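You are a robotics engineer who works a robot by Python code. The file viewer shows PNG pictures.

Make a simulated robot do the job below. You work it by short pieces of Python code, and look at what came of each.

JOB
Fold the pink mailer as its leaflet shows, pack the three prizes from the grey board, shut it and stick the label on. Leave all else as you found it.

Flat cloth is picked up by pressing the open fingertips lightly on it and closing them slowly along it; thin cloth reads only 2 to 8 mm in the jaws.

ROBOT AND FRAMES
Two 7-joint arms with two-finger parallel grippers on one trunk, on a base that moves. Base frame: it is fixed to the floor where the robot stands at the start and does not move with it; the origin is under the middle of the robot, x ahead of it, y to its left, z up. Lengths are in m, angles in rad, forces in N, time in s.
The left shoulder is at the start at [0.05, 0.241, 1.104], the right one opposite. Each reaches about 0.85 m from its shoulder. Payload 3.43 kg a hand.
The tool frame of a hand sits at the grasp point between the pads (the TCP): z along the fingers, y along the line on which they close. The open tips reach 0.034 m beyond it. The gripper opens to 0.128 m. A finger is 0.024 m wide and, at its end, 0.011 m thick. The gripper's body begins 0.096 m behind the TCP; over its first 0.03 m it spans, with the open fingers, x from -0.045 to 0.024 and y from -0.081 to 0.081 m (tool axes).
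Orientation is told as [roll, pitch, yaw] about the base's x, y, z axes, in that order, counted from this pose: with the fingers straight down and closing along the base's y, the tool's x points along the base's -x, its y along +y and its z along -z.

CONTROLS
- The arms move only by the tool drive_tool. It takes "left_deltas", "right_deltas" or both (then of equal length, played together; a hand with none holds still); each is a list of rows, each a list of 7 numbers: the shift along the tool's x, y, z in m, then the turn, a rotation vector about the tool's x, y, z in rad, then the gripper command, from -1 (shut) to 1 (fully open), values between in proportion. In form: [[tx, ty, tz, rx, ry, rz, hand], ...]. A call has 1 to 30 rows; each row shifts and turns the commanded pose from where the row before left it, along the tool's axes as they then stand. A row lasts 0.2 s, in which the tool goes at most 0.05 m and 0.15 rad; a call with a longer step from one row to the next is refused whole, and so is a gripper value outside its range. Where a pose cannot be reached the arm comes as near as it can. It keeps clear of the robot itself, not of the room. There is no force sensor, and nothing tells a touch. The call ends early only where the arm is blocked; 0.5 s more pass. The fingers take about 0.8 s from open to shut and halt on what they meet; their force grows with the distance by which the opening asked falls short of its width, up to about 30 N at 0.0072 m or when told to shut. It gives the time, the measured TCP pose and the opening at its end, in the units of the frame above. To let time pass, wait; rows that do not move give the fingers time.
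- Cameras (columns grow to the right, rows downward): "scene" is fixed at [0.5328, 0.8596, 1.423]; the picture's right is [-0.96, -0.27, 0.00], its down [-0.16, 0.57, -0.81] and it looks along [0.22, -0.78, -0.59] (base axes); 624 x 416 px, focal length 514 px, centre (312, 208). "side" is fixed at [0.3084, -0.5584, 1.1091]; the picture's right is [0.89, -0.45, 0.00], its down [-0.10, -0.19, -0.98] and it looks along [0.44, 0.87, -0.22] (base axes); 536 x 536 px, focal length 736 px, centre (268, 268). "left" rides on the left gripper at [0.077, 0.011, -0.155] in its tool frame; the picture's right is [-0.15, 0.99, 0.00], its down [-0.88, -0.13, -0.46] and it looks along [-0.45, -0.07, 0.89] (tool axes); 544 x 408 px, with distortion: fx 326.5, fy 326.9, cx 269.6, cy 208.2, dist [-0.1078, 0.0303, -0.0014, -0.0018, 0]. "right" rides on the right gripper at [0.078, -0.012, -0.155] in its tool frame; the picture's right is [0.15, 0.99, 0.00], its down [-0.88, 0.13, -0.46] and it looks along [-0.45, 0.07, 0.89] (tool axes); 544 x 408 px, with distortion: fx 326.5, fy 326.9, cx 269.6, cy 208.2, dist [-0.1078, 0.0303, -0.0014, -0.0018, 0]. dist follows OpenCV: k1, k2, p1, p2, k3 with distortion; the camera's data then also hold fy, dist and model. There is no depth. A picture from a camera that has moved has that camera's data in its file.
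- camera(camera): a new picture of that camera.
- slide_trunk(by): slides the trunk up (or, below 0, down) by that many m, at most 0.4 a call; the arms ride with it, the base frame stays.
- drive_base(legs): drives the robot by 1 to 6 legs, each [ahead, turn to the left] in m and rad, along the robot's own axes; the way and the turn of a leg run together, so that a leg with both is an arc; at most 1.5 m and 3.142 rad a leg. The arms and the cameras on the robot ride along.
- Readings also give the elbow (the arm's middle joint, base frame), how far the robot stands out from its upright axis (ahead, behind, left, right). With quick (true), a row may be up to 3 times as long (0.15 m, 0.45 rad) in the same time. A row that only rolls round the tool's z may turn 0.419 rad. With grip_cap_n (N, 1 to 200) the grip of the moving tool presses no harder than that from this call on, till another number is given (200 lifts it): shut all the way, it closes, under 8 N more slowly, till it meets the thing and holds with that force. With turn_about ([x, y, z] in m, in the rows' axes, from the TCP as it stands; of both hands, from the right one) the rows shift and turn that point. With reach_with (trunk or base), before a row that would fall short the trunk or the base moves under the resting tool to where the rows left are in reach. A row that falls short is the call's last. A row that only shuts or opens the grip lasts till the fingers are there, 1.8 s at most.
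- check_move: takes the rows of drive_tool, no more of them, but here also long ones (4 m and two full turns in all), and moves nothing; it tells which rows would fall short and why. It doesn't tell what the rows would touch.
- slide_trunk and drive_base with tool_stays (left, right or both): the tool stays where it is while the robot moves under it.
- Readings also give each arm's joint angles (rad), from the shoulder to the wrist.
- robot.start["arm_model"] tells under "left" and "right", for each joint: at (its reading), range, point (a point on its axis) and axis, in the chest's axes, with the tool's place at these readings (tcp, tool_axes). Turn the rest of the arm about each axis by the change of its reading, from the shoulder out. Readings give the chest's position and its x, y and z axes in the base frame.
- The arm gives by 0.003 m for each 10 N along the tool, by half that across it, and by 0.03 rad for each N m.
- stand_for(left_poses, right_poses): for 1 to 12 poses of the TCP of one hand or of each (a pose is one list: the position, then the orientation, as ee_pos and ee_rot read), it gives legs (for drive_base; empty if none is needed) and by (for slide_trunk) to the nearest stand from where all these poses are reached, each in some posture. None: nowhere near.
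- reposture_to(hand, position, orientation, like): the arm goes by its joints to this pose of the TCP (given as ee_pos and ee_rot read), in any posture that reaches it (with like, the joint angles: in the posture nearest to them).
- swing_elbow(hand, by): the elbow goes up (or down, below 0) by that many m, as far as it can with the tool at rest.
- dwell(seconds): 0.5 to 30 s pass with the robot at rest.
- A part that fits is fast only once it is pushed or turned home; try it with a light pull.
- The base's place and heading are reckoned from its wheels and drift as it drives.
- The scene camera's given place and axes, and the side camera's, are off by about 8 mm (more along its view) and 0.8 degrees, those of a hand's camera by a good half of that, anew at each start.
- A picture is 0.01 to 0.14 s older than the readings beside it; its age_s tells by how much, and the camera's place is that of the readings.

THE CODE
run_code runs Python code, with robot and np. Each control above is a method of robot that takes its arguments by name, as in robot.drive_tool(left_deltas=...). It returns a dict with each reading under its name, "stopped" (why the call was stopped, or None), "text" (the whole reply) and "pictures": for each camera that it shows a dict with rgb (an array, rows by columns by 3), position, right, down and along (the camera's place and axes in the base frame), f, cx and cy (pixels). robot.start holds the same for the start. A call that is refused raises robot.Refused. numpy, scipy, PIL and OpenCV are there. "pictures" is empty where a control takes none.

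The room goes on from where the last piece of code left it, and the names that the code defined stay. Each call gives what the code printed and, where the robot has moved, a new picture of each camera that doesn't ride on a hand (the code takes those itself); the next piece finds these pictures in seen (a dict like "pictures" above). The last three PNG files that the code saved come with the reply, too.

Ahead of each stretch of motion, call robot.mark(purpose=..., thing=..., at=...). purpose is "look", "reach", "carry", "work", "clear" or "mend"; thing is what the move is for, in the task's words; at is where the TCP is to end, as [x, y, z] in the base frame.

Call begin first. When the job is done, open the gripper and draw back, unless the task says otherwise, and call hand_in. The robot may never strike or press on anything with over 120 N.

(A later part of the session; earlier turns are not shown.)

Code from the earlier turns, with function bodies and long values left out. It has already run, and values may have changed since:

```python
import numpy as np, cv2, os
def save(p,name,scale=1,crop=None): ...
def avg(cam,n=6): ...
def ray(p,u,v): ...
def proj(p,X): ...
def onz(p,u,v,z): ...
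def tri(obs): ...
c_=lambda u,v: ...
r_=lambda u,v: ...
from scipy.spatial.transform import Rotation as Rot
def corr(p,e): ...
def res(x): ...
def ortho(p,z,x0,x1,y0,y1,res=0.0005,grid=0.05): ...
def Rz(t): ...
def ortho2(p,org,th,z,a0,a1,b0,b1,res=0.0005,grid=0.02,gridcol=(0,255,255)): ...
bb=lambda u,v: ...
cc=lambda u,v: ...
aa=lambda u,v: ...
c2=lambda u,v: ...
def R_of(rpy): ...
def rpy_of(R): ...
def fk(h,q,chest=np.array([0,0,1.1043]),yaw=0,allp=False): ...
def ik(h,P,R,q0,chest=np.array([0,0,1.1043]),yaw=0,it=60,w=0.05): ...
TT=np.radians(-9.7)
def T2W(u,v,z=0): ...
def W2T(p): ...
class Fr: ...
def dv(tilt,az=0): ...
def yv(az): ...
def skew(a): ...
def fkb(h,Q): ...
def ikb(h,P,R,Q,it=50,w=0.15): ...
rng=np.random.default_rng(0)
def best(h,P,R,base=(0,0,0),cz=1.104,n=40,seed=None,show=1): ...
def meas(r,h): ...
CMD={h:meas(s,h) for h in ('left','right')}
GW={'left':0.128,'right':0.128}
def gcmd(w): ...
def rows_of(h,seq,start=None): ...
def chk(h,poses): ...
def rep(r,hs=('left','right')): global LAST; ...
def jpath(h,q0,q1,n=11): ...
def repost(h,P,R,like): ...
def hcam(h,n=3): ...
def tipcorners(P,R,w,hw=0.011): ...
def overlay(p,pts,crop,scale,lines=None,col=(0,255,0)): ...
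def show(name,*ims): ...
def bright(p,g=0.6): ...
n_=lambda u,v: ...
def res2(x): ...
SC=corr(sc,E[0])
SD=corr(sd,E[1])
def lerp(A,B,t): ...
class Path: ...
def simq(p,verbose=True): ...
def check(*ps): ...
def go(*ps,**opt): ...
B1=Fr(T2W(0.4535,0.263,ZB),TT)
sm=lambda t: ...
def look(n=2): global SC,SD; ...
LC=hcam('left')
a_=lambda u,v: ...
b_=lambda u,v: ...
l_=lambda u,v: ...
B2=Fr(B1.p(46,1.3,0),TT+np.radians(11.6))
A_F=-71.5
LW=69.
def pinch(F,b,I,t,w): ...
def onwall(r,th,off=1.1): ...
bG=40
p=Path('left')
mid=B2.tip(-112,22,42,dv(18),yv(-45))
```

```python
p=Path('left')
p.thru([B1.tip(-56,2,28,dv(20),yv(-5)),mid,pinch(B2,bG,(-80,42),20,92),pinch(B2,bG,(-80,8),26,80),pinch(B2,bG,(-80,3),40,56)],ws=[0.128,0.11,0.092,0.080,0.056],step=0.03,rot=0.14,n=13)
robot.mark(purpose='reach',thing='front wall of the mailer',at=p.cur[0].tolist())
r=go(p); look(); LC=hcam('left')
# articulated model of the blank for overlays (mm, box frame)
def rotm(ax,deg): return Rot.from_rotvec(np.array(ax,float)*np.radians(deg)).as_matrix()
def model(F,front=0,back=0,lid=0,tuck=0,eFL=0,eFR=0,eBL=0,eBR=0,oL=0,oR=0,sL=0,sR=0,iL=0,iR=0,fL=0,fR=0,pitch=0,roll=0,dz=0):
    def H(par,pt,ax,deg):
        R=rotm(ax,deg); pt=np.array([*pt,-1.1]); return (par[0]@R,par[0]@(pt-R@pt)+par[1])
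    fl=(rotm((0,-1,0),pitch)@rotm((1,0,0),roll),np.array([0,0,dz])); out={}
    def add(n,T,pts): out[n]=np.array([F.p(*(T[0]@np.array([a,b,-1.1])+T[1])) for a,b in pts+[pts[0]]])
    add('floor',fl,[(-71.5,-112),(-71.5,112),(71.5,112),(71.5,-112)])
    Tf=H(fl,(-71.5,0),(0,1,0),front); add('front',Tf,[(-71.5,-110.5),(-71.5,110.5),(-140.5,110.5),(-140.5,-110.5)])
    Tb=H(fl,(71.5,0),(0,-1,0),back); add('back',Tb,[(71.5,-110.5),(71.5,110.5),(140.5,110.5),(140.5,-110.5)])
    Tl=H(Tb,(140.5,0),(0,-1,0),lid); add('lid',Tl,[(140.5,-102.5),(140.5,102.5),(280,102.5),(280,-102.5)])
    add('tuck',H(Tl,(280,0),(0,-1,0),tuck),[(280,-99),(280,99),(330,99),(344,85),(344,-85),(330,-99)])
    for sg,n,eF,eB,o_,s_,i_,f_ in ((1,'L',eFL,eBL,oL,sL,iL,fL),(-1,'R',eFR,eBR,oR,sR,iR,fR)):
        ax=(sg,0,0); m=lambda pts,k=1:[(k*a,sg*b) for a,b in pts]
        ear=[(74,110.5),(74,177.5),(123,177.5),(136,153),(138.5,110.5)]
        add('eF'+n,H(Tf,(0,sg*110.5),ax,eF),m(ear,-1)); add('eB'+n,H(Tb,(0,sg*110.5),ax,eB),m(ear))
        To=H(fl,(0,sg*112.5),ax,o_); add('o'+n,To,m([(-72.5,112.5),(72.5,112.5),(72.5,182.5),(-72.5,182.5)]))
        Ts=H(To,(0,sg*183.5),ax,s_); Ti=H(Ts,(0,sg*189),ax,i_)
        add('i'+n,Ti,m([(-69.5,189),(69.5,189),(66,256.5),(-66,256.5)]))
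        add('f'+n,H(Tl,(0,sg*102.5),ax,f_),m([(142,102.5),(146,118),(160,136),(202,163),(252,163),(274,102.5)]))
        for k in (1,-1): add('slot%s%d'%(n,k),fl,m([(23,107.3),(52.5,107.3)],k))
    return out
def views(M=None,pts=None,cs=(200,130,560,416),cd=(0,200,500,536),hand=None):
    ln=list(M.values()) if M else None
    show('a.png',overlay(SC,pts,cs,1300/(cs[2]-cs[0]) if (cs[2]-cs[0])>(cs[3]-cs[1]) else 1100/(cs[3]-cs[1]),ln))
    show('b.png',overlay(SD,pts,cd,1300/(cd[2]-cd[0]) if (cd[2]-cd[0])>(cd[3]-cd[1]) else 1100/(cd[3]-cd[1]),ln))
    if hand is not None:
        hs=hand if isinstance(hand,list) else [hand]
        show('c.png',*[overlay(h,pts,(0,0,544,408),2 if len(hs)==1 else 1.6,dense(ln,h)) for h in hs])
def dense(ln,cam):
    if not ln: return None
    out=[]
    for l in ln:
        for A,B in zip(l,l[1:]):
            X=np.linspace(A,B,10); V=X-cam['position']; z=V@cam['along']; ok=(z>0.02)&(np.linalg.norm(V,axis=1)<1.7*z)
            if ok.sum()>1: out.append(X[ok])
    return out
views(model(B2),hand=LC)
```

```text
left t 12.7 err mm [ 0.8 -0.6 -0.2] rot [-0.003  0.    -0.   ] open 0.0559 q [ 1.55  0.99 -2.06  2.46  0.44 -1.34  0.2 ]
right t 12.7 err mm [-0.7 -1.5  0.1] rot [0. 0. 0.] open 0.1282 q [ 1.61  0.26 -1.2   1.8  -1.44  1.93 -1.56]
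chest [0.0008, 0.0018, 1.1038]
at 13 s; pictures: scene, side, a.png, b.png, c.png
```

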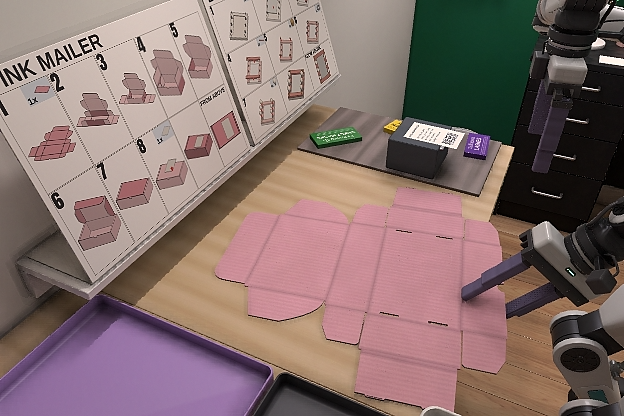

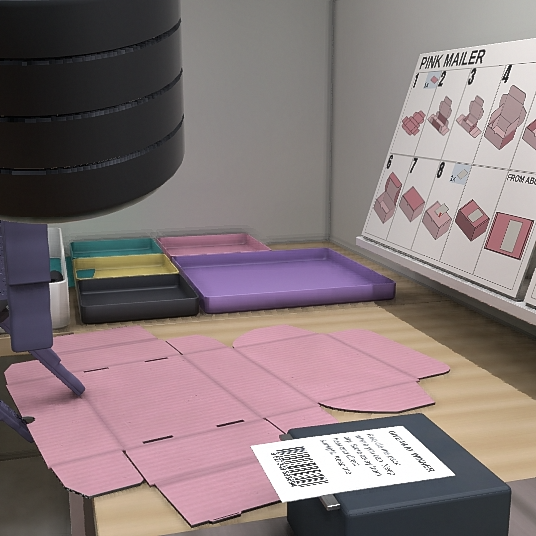

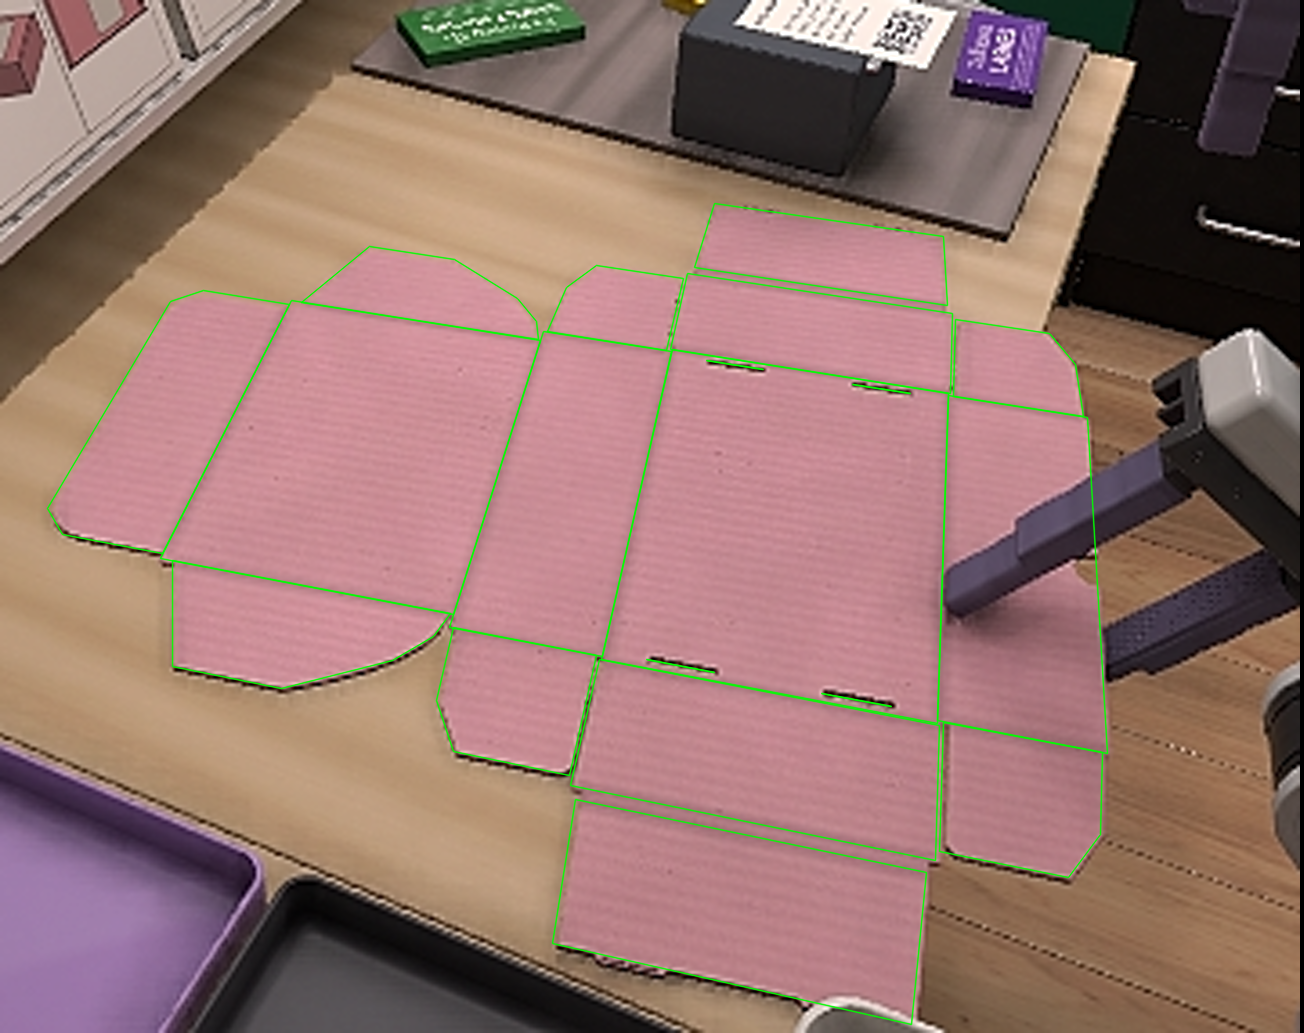

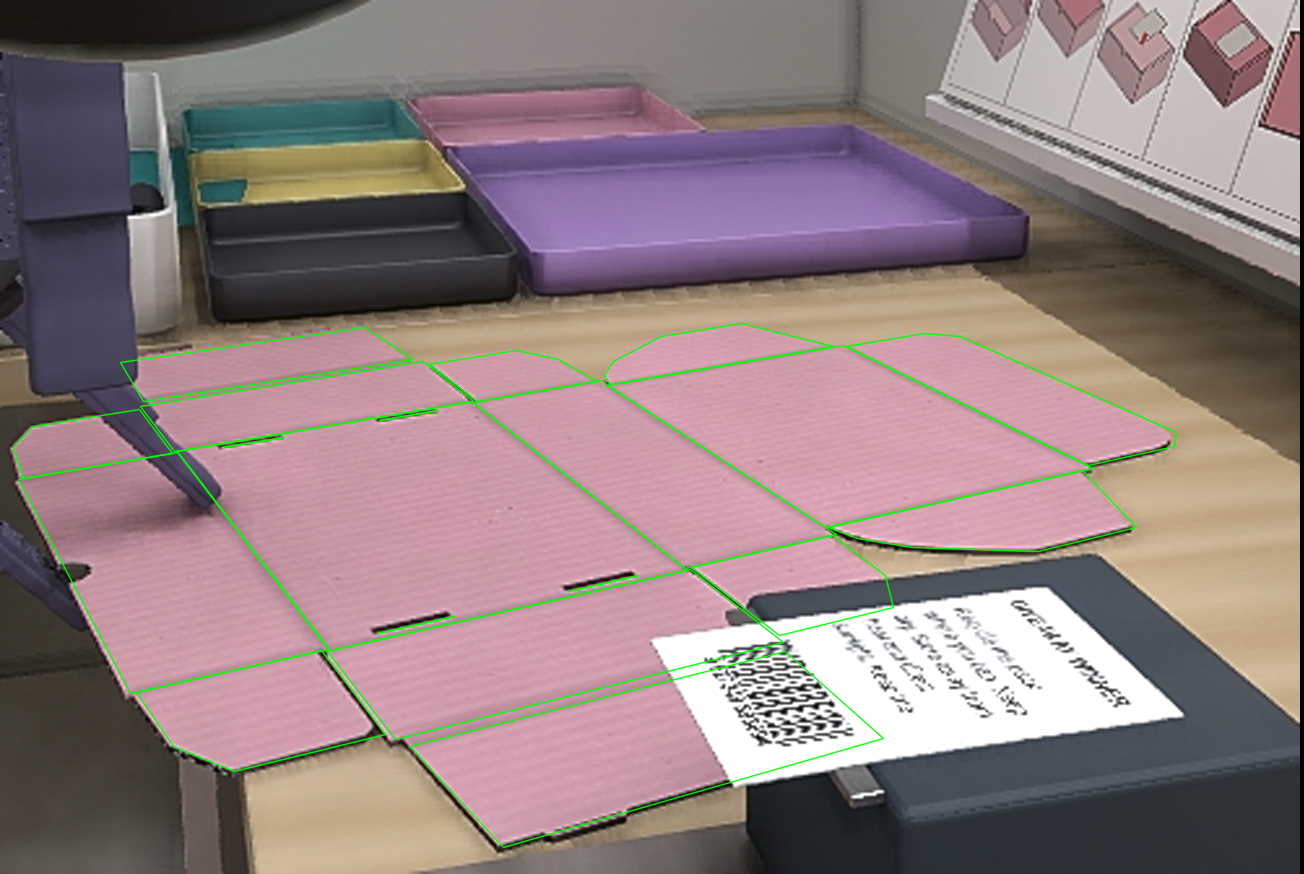

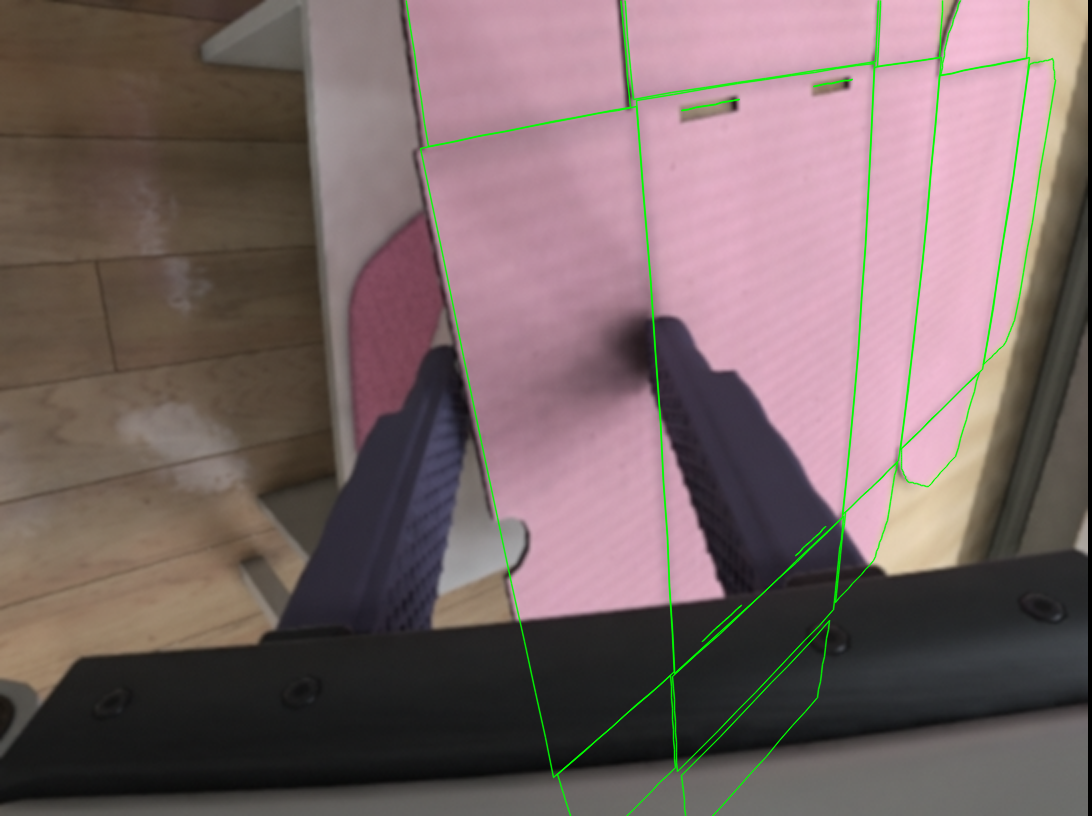

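```python
S_=39.2
def foldpose(F,th,al=0,b=None):
    a=np.radians(al); w=S_*np.tan(a)+2.2*np.cos(a); r=LW-S_/np.cos(a)
    return pinch(F,bG if b is None else b,onwall(r,th),90-th-al,w),w/1000
p=Path('left')
for th in range(0,71,7):
    ps,w=foldpose(B2,th,50*(1-th/70)); p.to(ps,w=(w if th<70 else 0),n=1)
for th in (73,76,80,86,93,100,106,110): p.to(foldpose(B2,th)[0],n=1)
check(p)
robot.mark(purpose='work',thing='front wall of the mailer',at=p.cur[0].tolist())
r=go(p); look(); LC=hcam('left')
views(model(B2,front=110),hand=LC)
```

```text
left 19 rows; model: worst margin 0.05 err 0.0000 end q [ 1.58  0.57 -1.66  1.26  1.84 -1.76 -0.83]
every row is in reach
left t 16.9 err mm [0.8 0.3 0.3] rot [ 0.    -0.001 -0.002] open 0.0023 q [ 1.68  0.55 -1.83  1.25  1.95 -1.68 -0.87]
right t 16.9 err mm [-0.7 -1.6  0.3] rot [0. 0. 0.] open 0.1282 q [ 1.61  0.26 -1.2   1.8  -1.44  1.93 -1.56]
chest [0.0002, 0.0006, 1.1031]
at 17 s; pictures: scene, side, a.png, b.png, c.png
```

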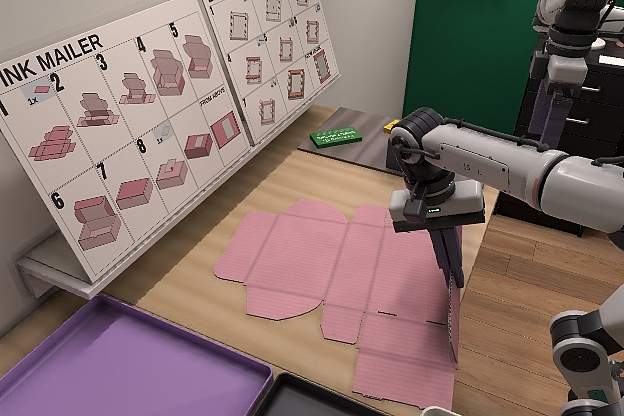

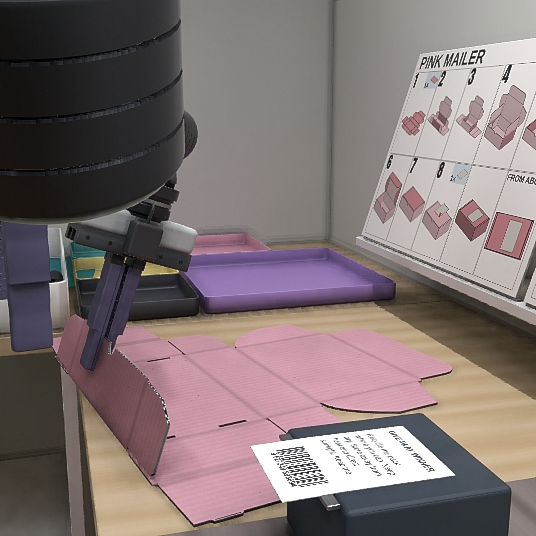

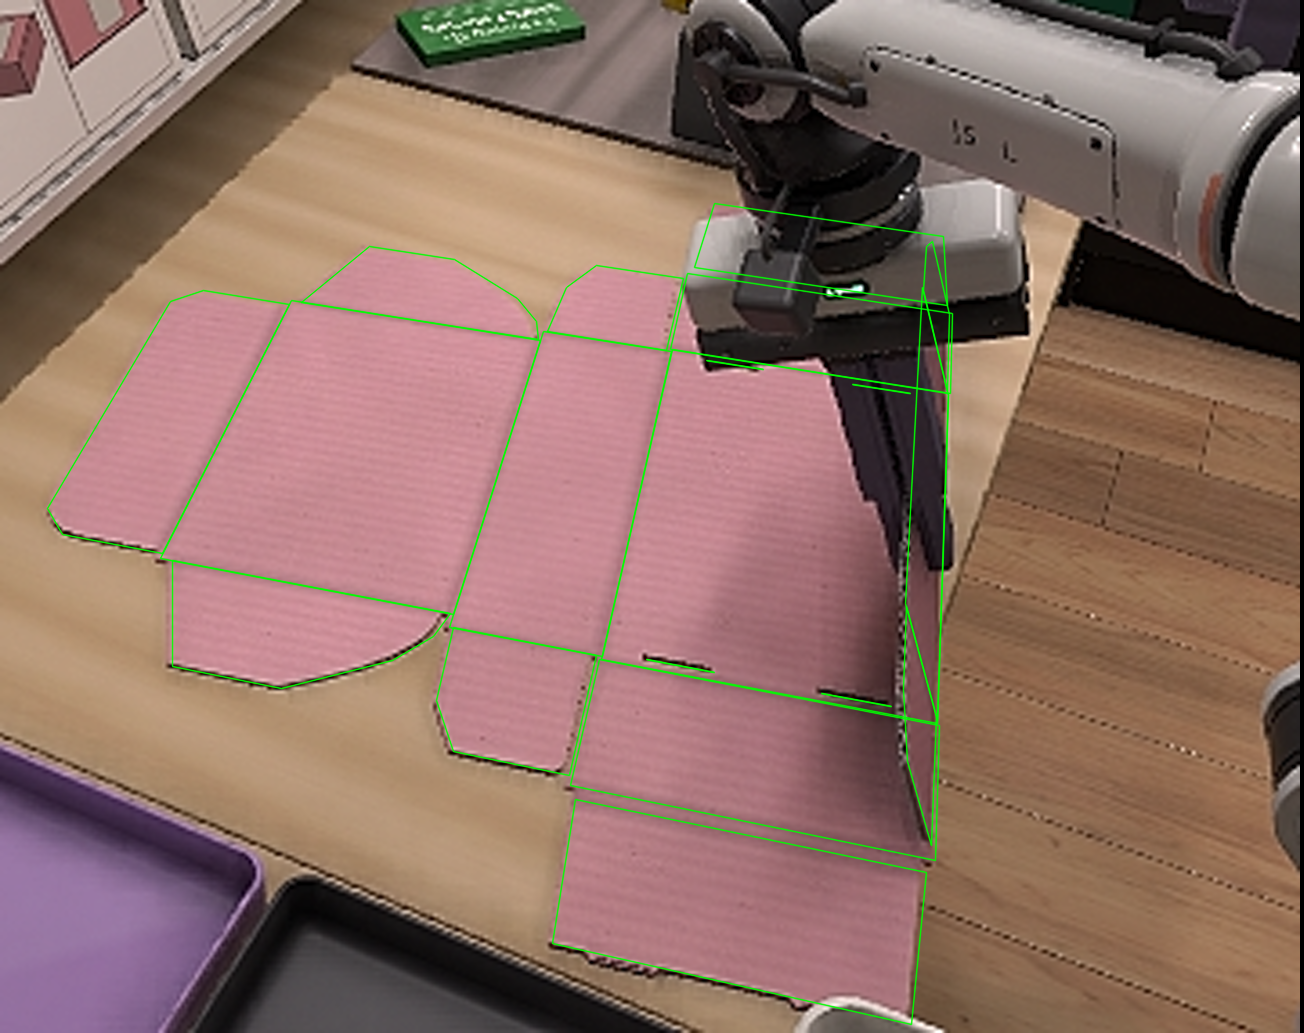

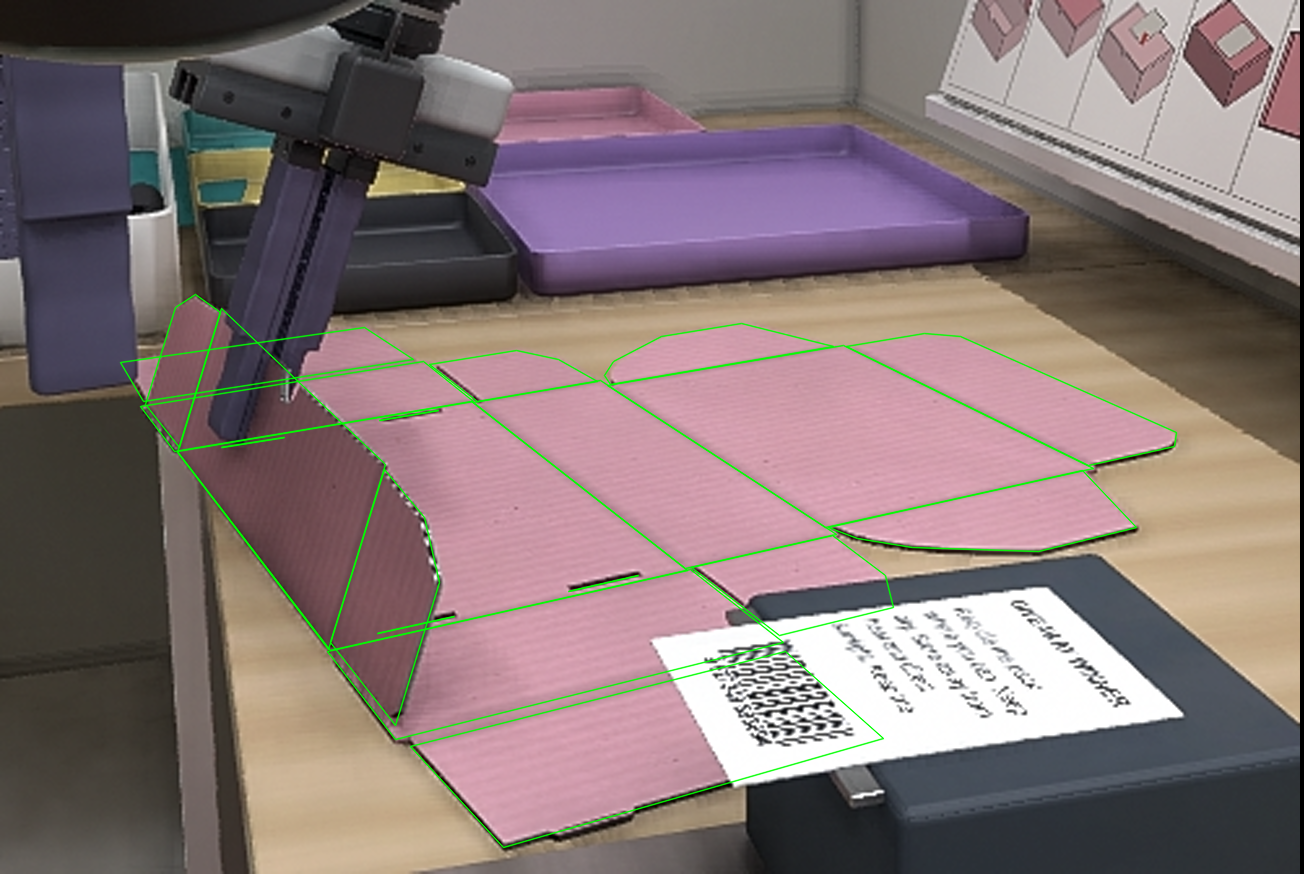

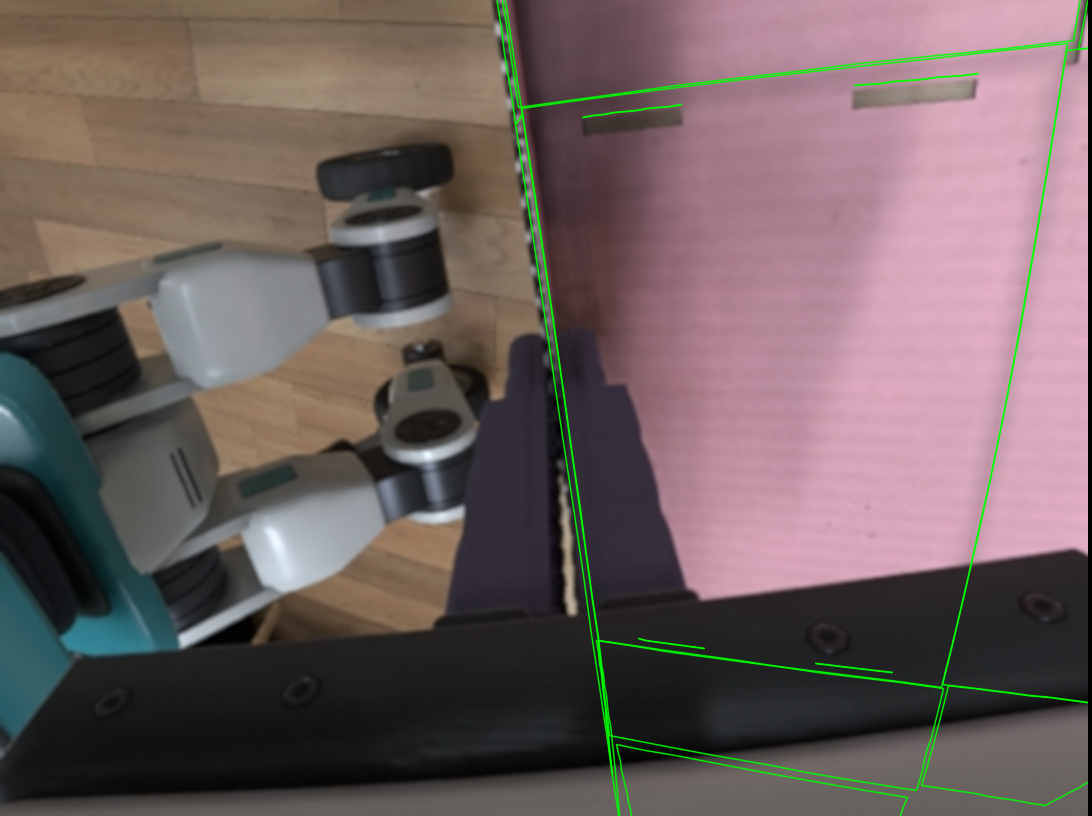

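```python
B2=Fr(B2.p(1.3,-1,0),B2.th); bG=41
A_E=-36.0   # table edge in B1
def seesaw(F,pose,deg,ae=A_E):
    piv=F.p(ae,0,-2.2); Q=F.R@rotm((0,-1,0),deg)@F.R.T
    return (piv+Q@(pose[0]-piv),Q@pose[1])
def frmix(F,G,t): return Fr(F.c+(G.c-F.c)*t,F.th+(G.th-F.th)*t)
p=Path('left'); N=7
for i in range(1,N+1):
    t=sm(i/N); p.to(foldpose(frmix(B2,B1,t),110-20*t)[0],n=1)
for d in (2,6,10,14,17): p.to(seesaw(B1,foldpose(B1,90)[0],d),n=1)
check(p)
robot.mark(purpose='work',thing='pink mailer, tipped to free its lid',at=p.cur[0].tolist())
r=go(p); look(); LC=hcam('left')
def tipped(M,F,deg,ae=A_E):
    piv=F.p(ae,0,-2.2); Q=F.R@rotm((0,-1,0),deg)@F.R.T
    return {k:(v-piv)@Q.T+piv for k,v in M.items()}
views(tipped(model(B1,front=90),B1,17),hand=LC)
```

```text
left 12 rows; model: worst margin 0.24 err 0.0000 end q [ 1.6   1.13 -1.7   2.27  1.26 -1.32 -0.55]
every row is in reach
left t 19.6 err mm [ 0.9 -1.1  2.6] rot [-0.    -0.008  0.   ] open 0.0023 q [ 1.75  1.12 -1.88  2.27  1.28 -1.25 -0.53]
right t 19.6 err mm [-0.8 -1.8  0.3] rot [0. 0. 0.] open 0.1282 q [ 1.61  0.26 -1.2   1.81 -1.44  1.92 -1.56]
chest [-0.0004, -0.0018, 1.106]
at 20 s; pictures: scene, side, a.png, b.png, c.png
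```

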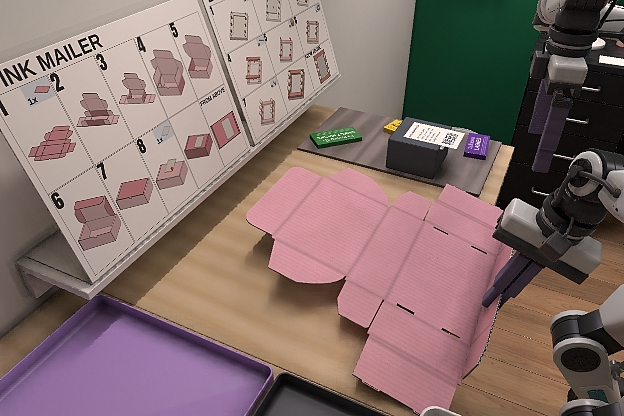

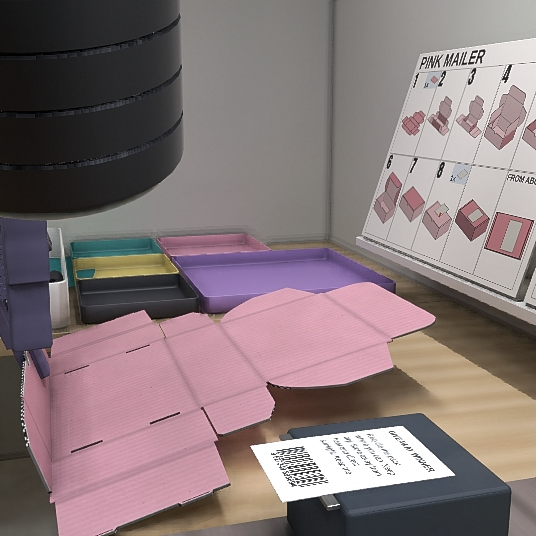

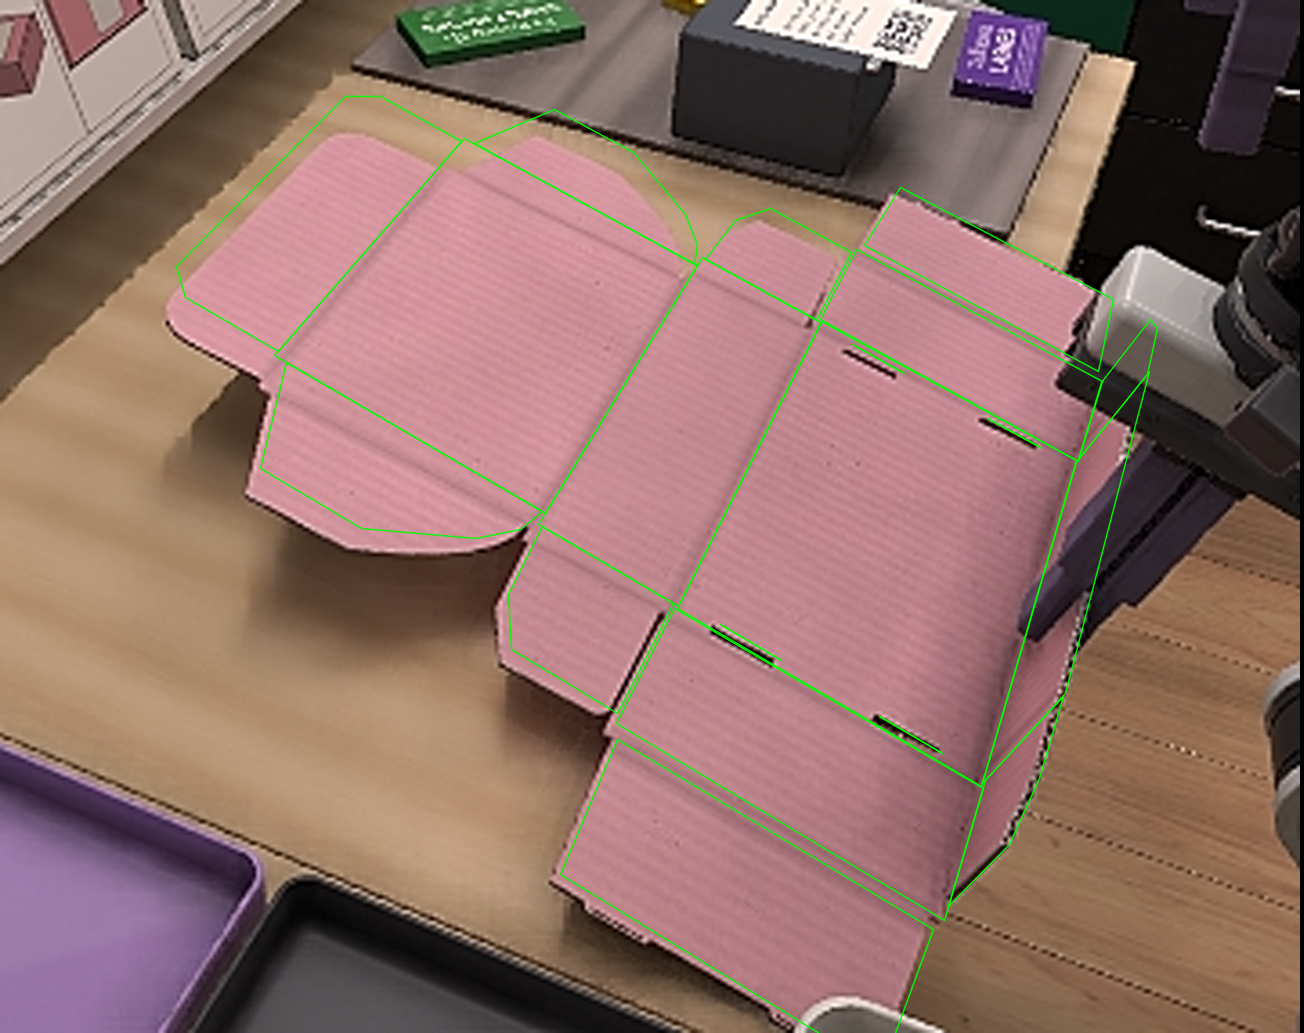

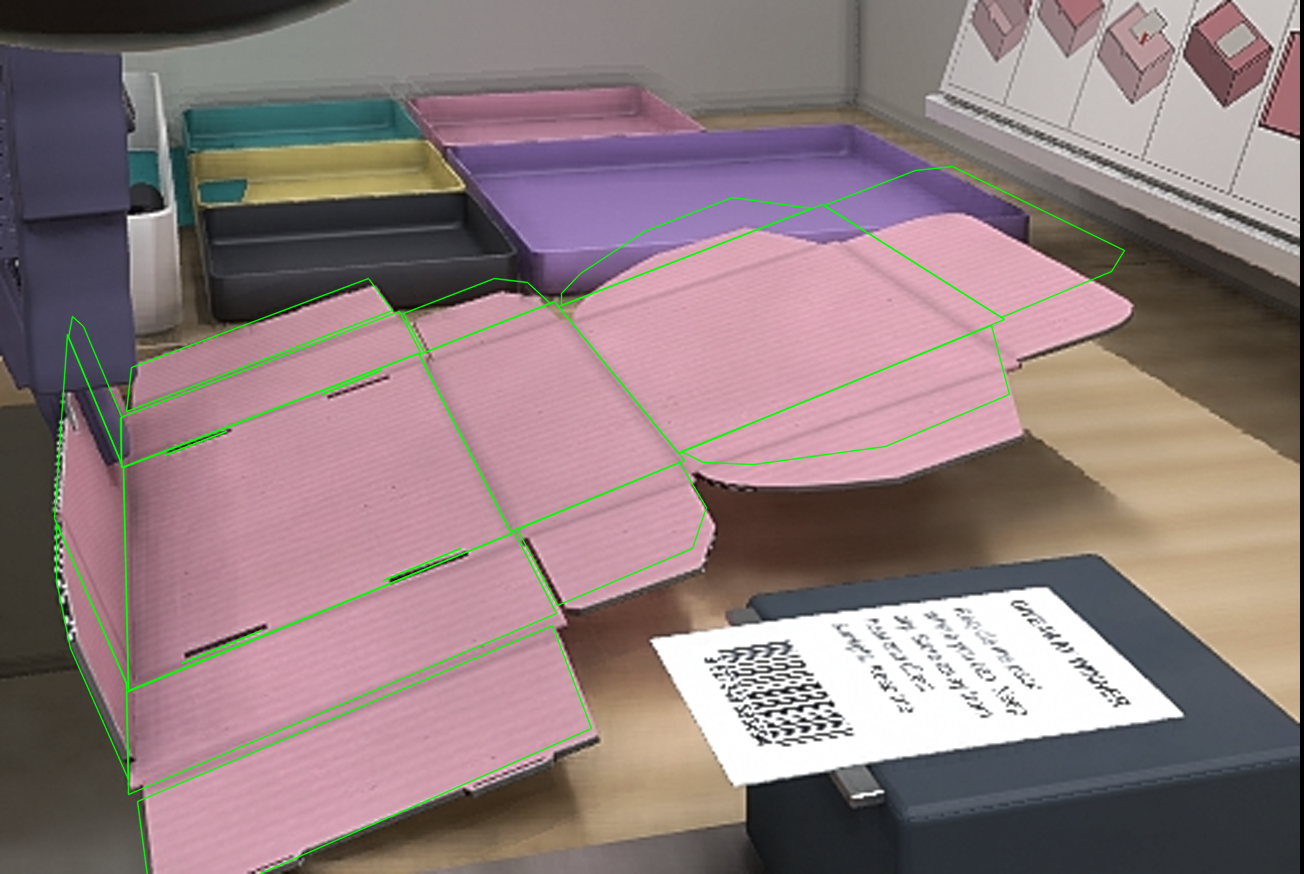

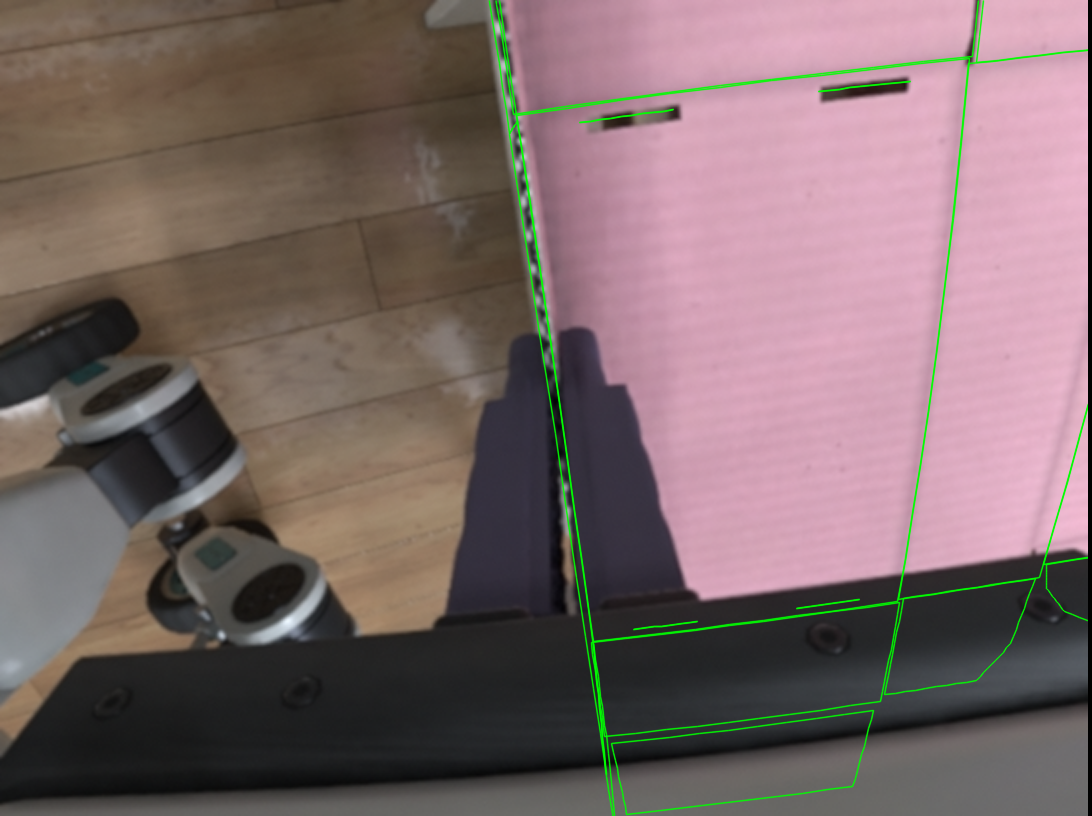

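```python
from scipy.spatial import cKDTree
from matplotlib.path import Path as MPath
```

```text
Traceback (most recent call last):
  File "code25", line 3, in <module>
    from matplotlib.path import Path as MPath
ModuleNotFoundError: No module named 'matplotlib'
at 20 s; pictures: none, as the robot has not moved
```

```python
from scipy.spatial import cKDTree
def boxpts(lo,hi,d=4):
    g=[np.linspace(l,h,max(2,int((h-l)/d)+1)) for l,h in zip(lo,hi)]
    X=np.stack(np.meshgrid(*g,indexing='ij'),-1).reshape(-1,3)
    return X[((X==np.array(lo))|(X==np.array(hi))).any(1)]
def _static(h):
    sy=11 if h=='left' else -12
    body=np.r_[boxpts((-24,-81,-150),(24,81,-96),6),boxpts((-45,-22,-160),(-24,22,-100),6)]
    an=np.linspace(0,2*np.pi,40); fl=np.array([(42*np.cos(a),42*np.sin(a),z) for a in an for z in range(-200,-149,10)])
    v=rng.normal(size=(500,3)); wr=v/np.linalg.norm(v,axis=1)[:,None]*58+(0,0,-236)
    cam=boxpts((62,sy-20,-190),(106,sy+20,-146),6)
    return {'body':body,'wrist':np.r_[fl,wr],'cam':cam}
HS={h:_static(h) for h in ('left','right')}
FING=np.r_[boxpts((-12,0,26),(12,8,34),2),boxpts((-12,0,-3),(12,11,26),3),boxpts((-12,0,-96),(12,17,-3),3)]
def handpts(h,P,R,w):
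    d=dict(HS[h]); d['f+']=FING+(0,w*500,0); d['f-']=(FING+(0,w*500,0))*(1,-1,1)
    return {k:P+v@R.T/1000 for k,v in d.items()}
OBS={'table':((0.4175,-0.33,0.77),(1.05,0.54,0.800)),'board':((0.452,-0.29,0.8),(0.882,-0.014,0.807)),'disp':((0.52,-0.148,0.8),(0.667,-0.026,0.884)),
'shelf':((0.884,-0.5,0.884),(1.0,0.62,1.3)),'table2':((-0.3,0.535,0.77),(1.05,1.2,0.80)),'bin':((0.1,0.55,0.8),(0.415,0.8,0.872)),'trays':((0.43,0.56,0.8),(0.95,0.9,0.83))}
def boxd(X,lo,hi):
    q=np.maximum(np.array(lo)-X,X-np.array(hi)); return np.linalg.norm(np.maximum(q,0),axis=1)+np.minimum(q.max(1),0)
def polyd(X,poly):
    V=poly[:-1]; n=np.cross(V[1]-V[0],V[2]-V[0]); n/=np.linalg.norm(n); c=V.mean(0)
    hgt=(X-c)@n; ins=np.ones(len(X),bool); de=np.full(len(X),9.)
    for A,B in zip(poly,poly[1:]):
        e=B-A; m=np.cross(n,e); m*=np.sign(m@(c-A)); ins&=((X-A)@m>=0)
        t=np.clip((X-A)@e/(e@e),0,1); de=np.minimum(de,np.linalg.norm(X-A-t[:,None]*e,axis=1))
    return np.where(ins,np.abs(hgt),de)-0.0011
def clear(p,M=None,other=None,thr=12,skip=()):
    out={}
    for i,(P,R,w) in enumerate(p.seq):
        H=handpts(p.h,P,R,w); Mi=M(i) if callable(M) else M
        tree=None
        if other is not False:
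            oh='left' if p.h=='right' else 'right'
            op=(other.seq[min(i,len(other)-1)] if other is not None and len(other) else (*CMD[oh],GW[oh]))
            tree=cKDTree(np.vstack(list(handpts(oh,*op).values())))
        for k,X in H.items():
            XT=X@Rz(TT); c=[(n,boxd(XT,*b).min()) for n,b in OBS.items()]
            if Mi: c+=[(n,polyd(X,v).min()) for n,v in Mi.items() if not n.startswith('slot')]
            if tree: c.append(('otherhand',tree.query(X)[0].min()))
            for n,d in c:
                if d*1000<(thr*2 if n=='otherhand' else thr) and n not in skip: out.setdefault((k,n),[]).append((i,int(round(d*1000))))
    for k,v in out.items(): print('  ',p.h,k,v)
def lidpose(F,th,tilt,az,over=45,r=155,piv=(71.5,-1.1),flapin=0,gap=0):
    t=np.radians(th); e=np.array([np.cos(t),0,np.sin(t)]); nl=np.array([-np.sin(t),0,np.cos(t)])
    E_=np.array([piv[0],-163,piv[1]])+r*e
    d=dv(tilt,az); y=-yv(az); x=np.cross(y,d)
    n=np.cross(e,d); n/=np.linalg.norm(n); n*=np.sign(n@nl)
    rho=12*abs(n@x)+15*abs(n@y)+1+gap
    return F.tip(*(E_-rho*n+over*d),d,y)
Mnow=tipped(model(B1,front=90,back=-2.5,lid=-1),B1,16.3)
print(np.round([B1.inv(x) for x in Mnow['fR']]))
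views(Mnow)
hook=B1.tip(232,-137,15,dv(48,65),-yv(65))
pr=Path('right').thru([B1.tip(60,-235,135,dv(18,20),yv(-45)),B1.tip(195,-205,75,dv(42,60),-yv(70)),B1.tip(215,-180,22,dv(48,65),-yv(65)),hook],ws=[0.06,0,0,0],step=0.04,rot=0.14)
clear(pr,Mnow); check(pr)
```

```text
[[ 135. -102.   46.]
 [ 139. -118.   47.]
 [ 153. -136.   50.]
 [ 194. -163.   59.]
 [ 243. -163.   70.]
 [ 264. -103.   75.]
 [ 135. -102.   46.]]
   right ('body', 'disp') [(17, -1), (18, 11)]
   right ('f+', 'table') [(18, 8)]
   right ('f+', 'fR') [(18, 4)]
   right ('f-', 'table') [(18, 8)]
   right ('f-', 'fR') [(18, -1)]
right 19 rows; model: worst margin 0.19 err 0.0000 end q [ 1.29  0.34 -1.4   1.03 -1.5   0.71 -0.45]
every row is in reach
at 20 s; pictures: scene, side, a.png, b.png
```

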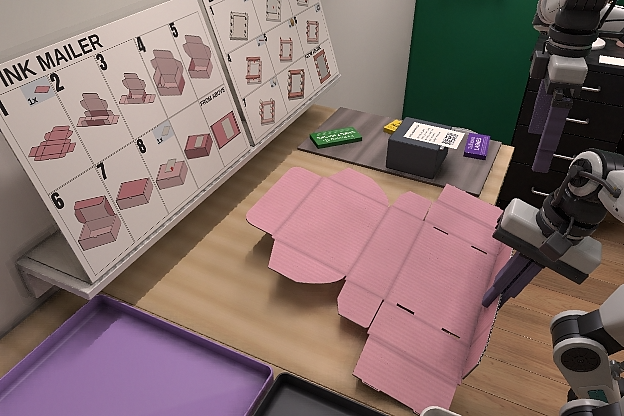

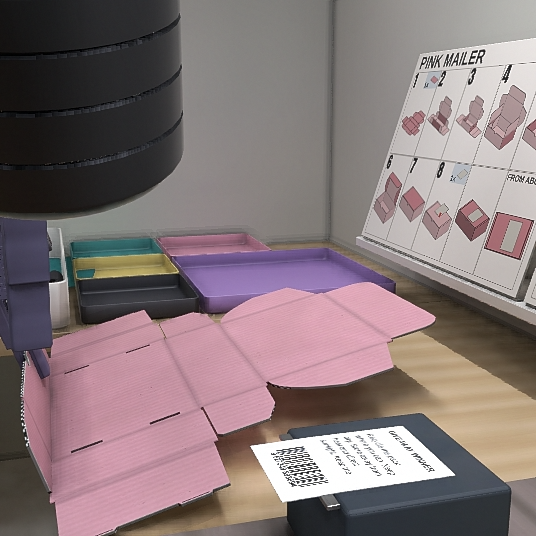

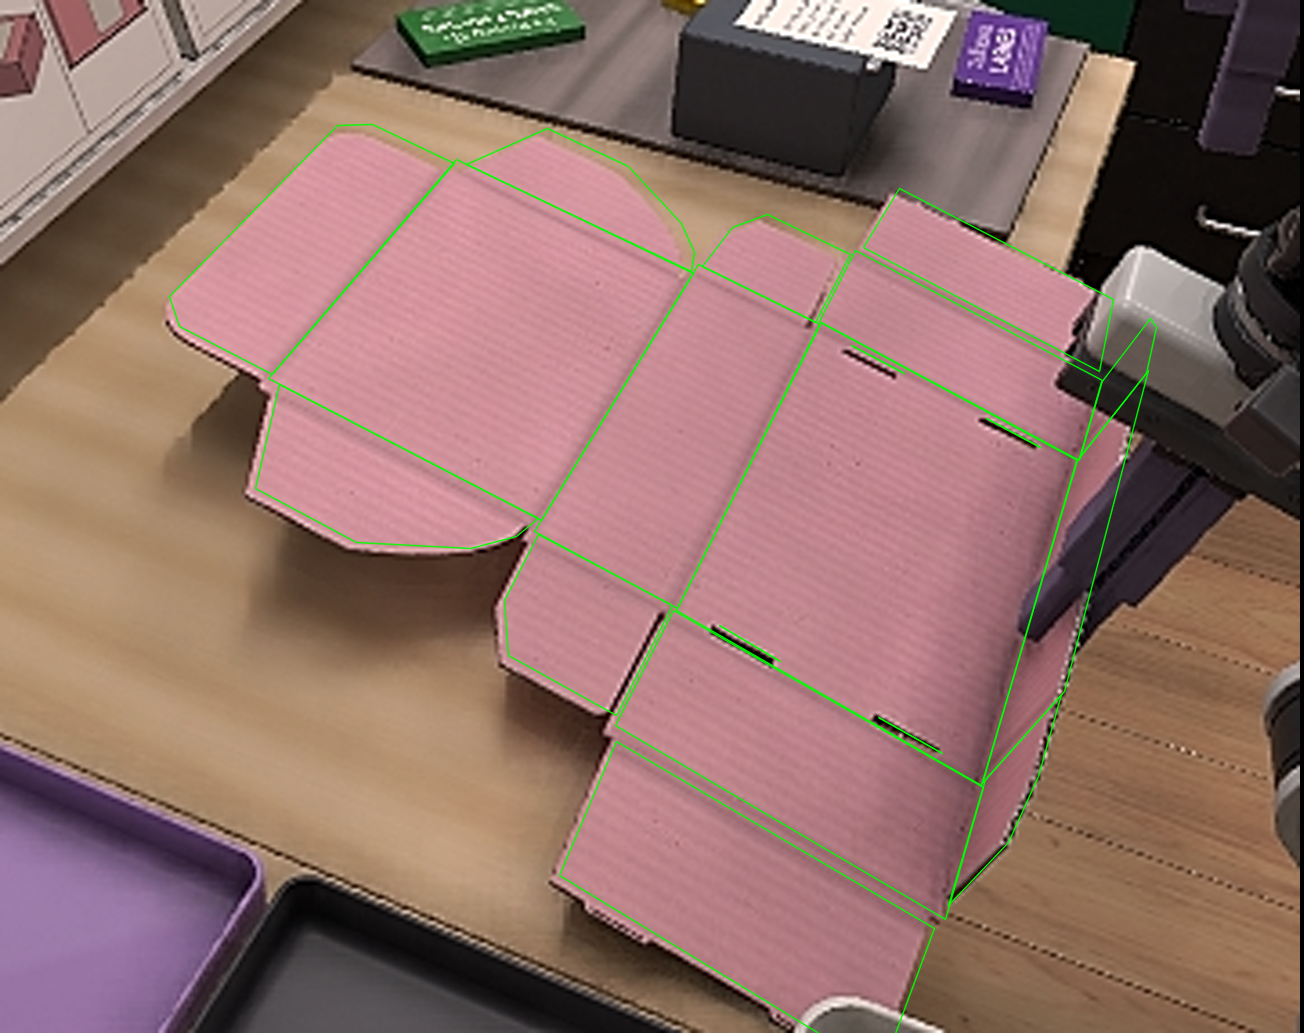

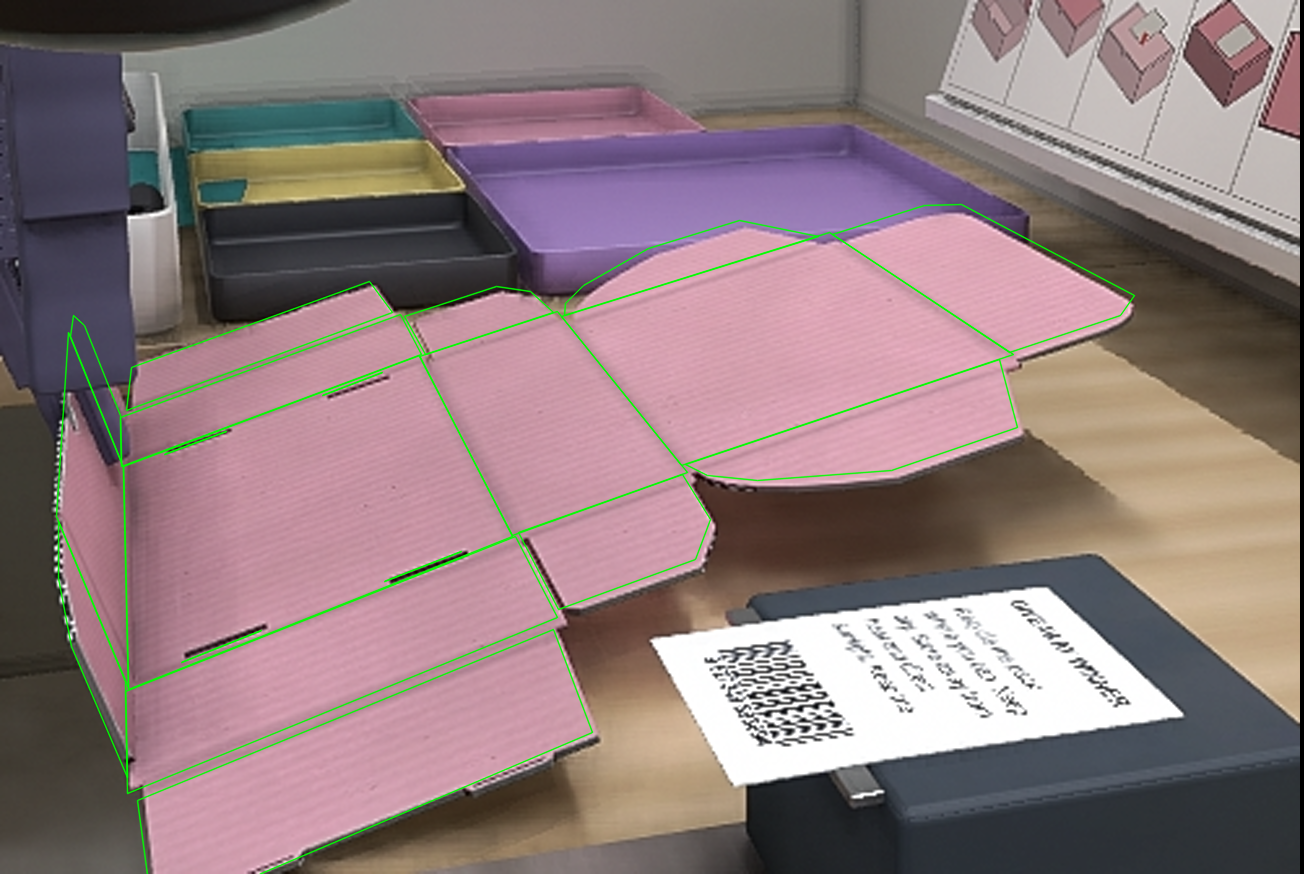

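```python
B1=Fr(B1.p(2,0,0),TT); A_E=-38
Mnow=tipped(model(B1,front=90,back=-2.5,lid=-0.7),B1,15.6,A_E)
hook=B1.tip(230,-143,16,dv(46,65),-yv(65))
pr=Path('right').thru([B1.tip(60,-235,135,dv(18,20),yv(-45)),B1.tip(195,-205,90,dv(36,60),-yv(72)),B1.tip(214,-178,38,dv(41,65),-yv(65)),hook],ws=[0.06,0,0,0],step=0.04,rot=0.14)
clear(pr,Mnow,thr=15); check(pr)
robot.mark(purpose='reach',thing='lid and back wall of the mailer',at=hook[0].tolist())
r=go(pr); look(); RC=hcam('right')
views(Mnow,hand=RC)
```

```text
right ('f+', 'fR') [(17, 11), (18, 5)]
   right ('f-', 'fR') [(17, 6), (18, -1)]
   right ('body', 'disp') [(18, 12)]
   right ('f+', 'table') [(18, 10)]
   right ('f-', 'table') [(18, 10)]
right 19 rows; model: worst margin 0.19 err 0.0000 end q [ 1.31  0.34 -1.42  1.02 -1.5   0.74 -0.44]
every row is in reach
left t 24.6 err mm [ 0.6 -1.2  2.5] rot [-0.002 -0.004  0.006] open 0.0023 q [ 1.75  1.12 -1.87  2.27  1.28 -1.25 -0.52]
right t 24.6 err mm [ 1.  -1.1 -0.3] rot [0.001 0.002 0.002] open 0.0001 q [ 1.19  0.31 -1.16  1.02 -1.7   0.87 -0.46]
chest [-0.0004, -0.0019, 1.1058]
at 25 s; pictures: scene, side, a.png, b.png, c.png
```

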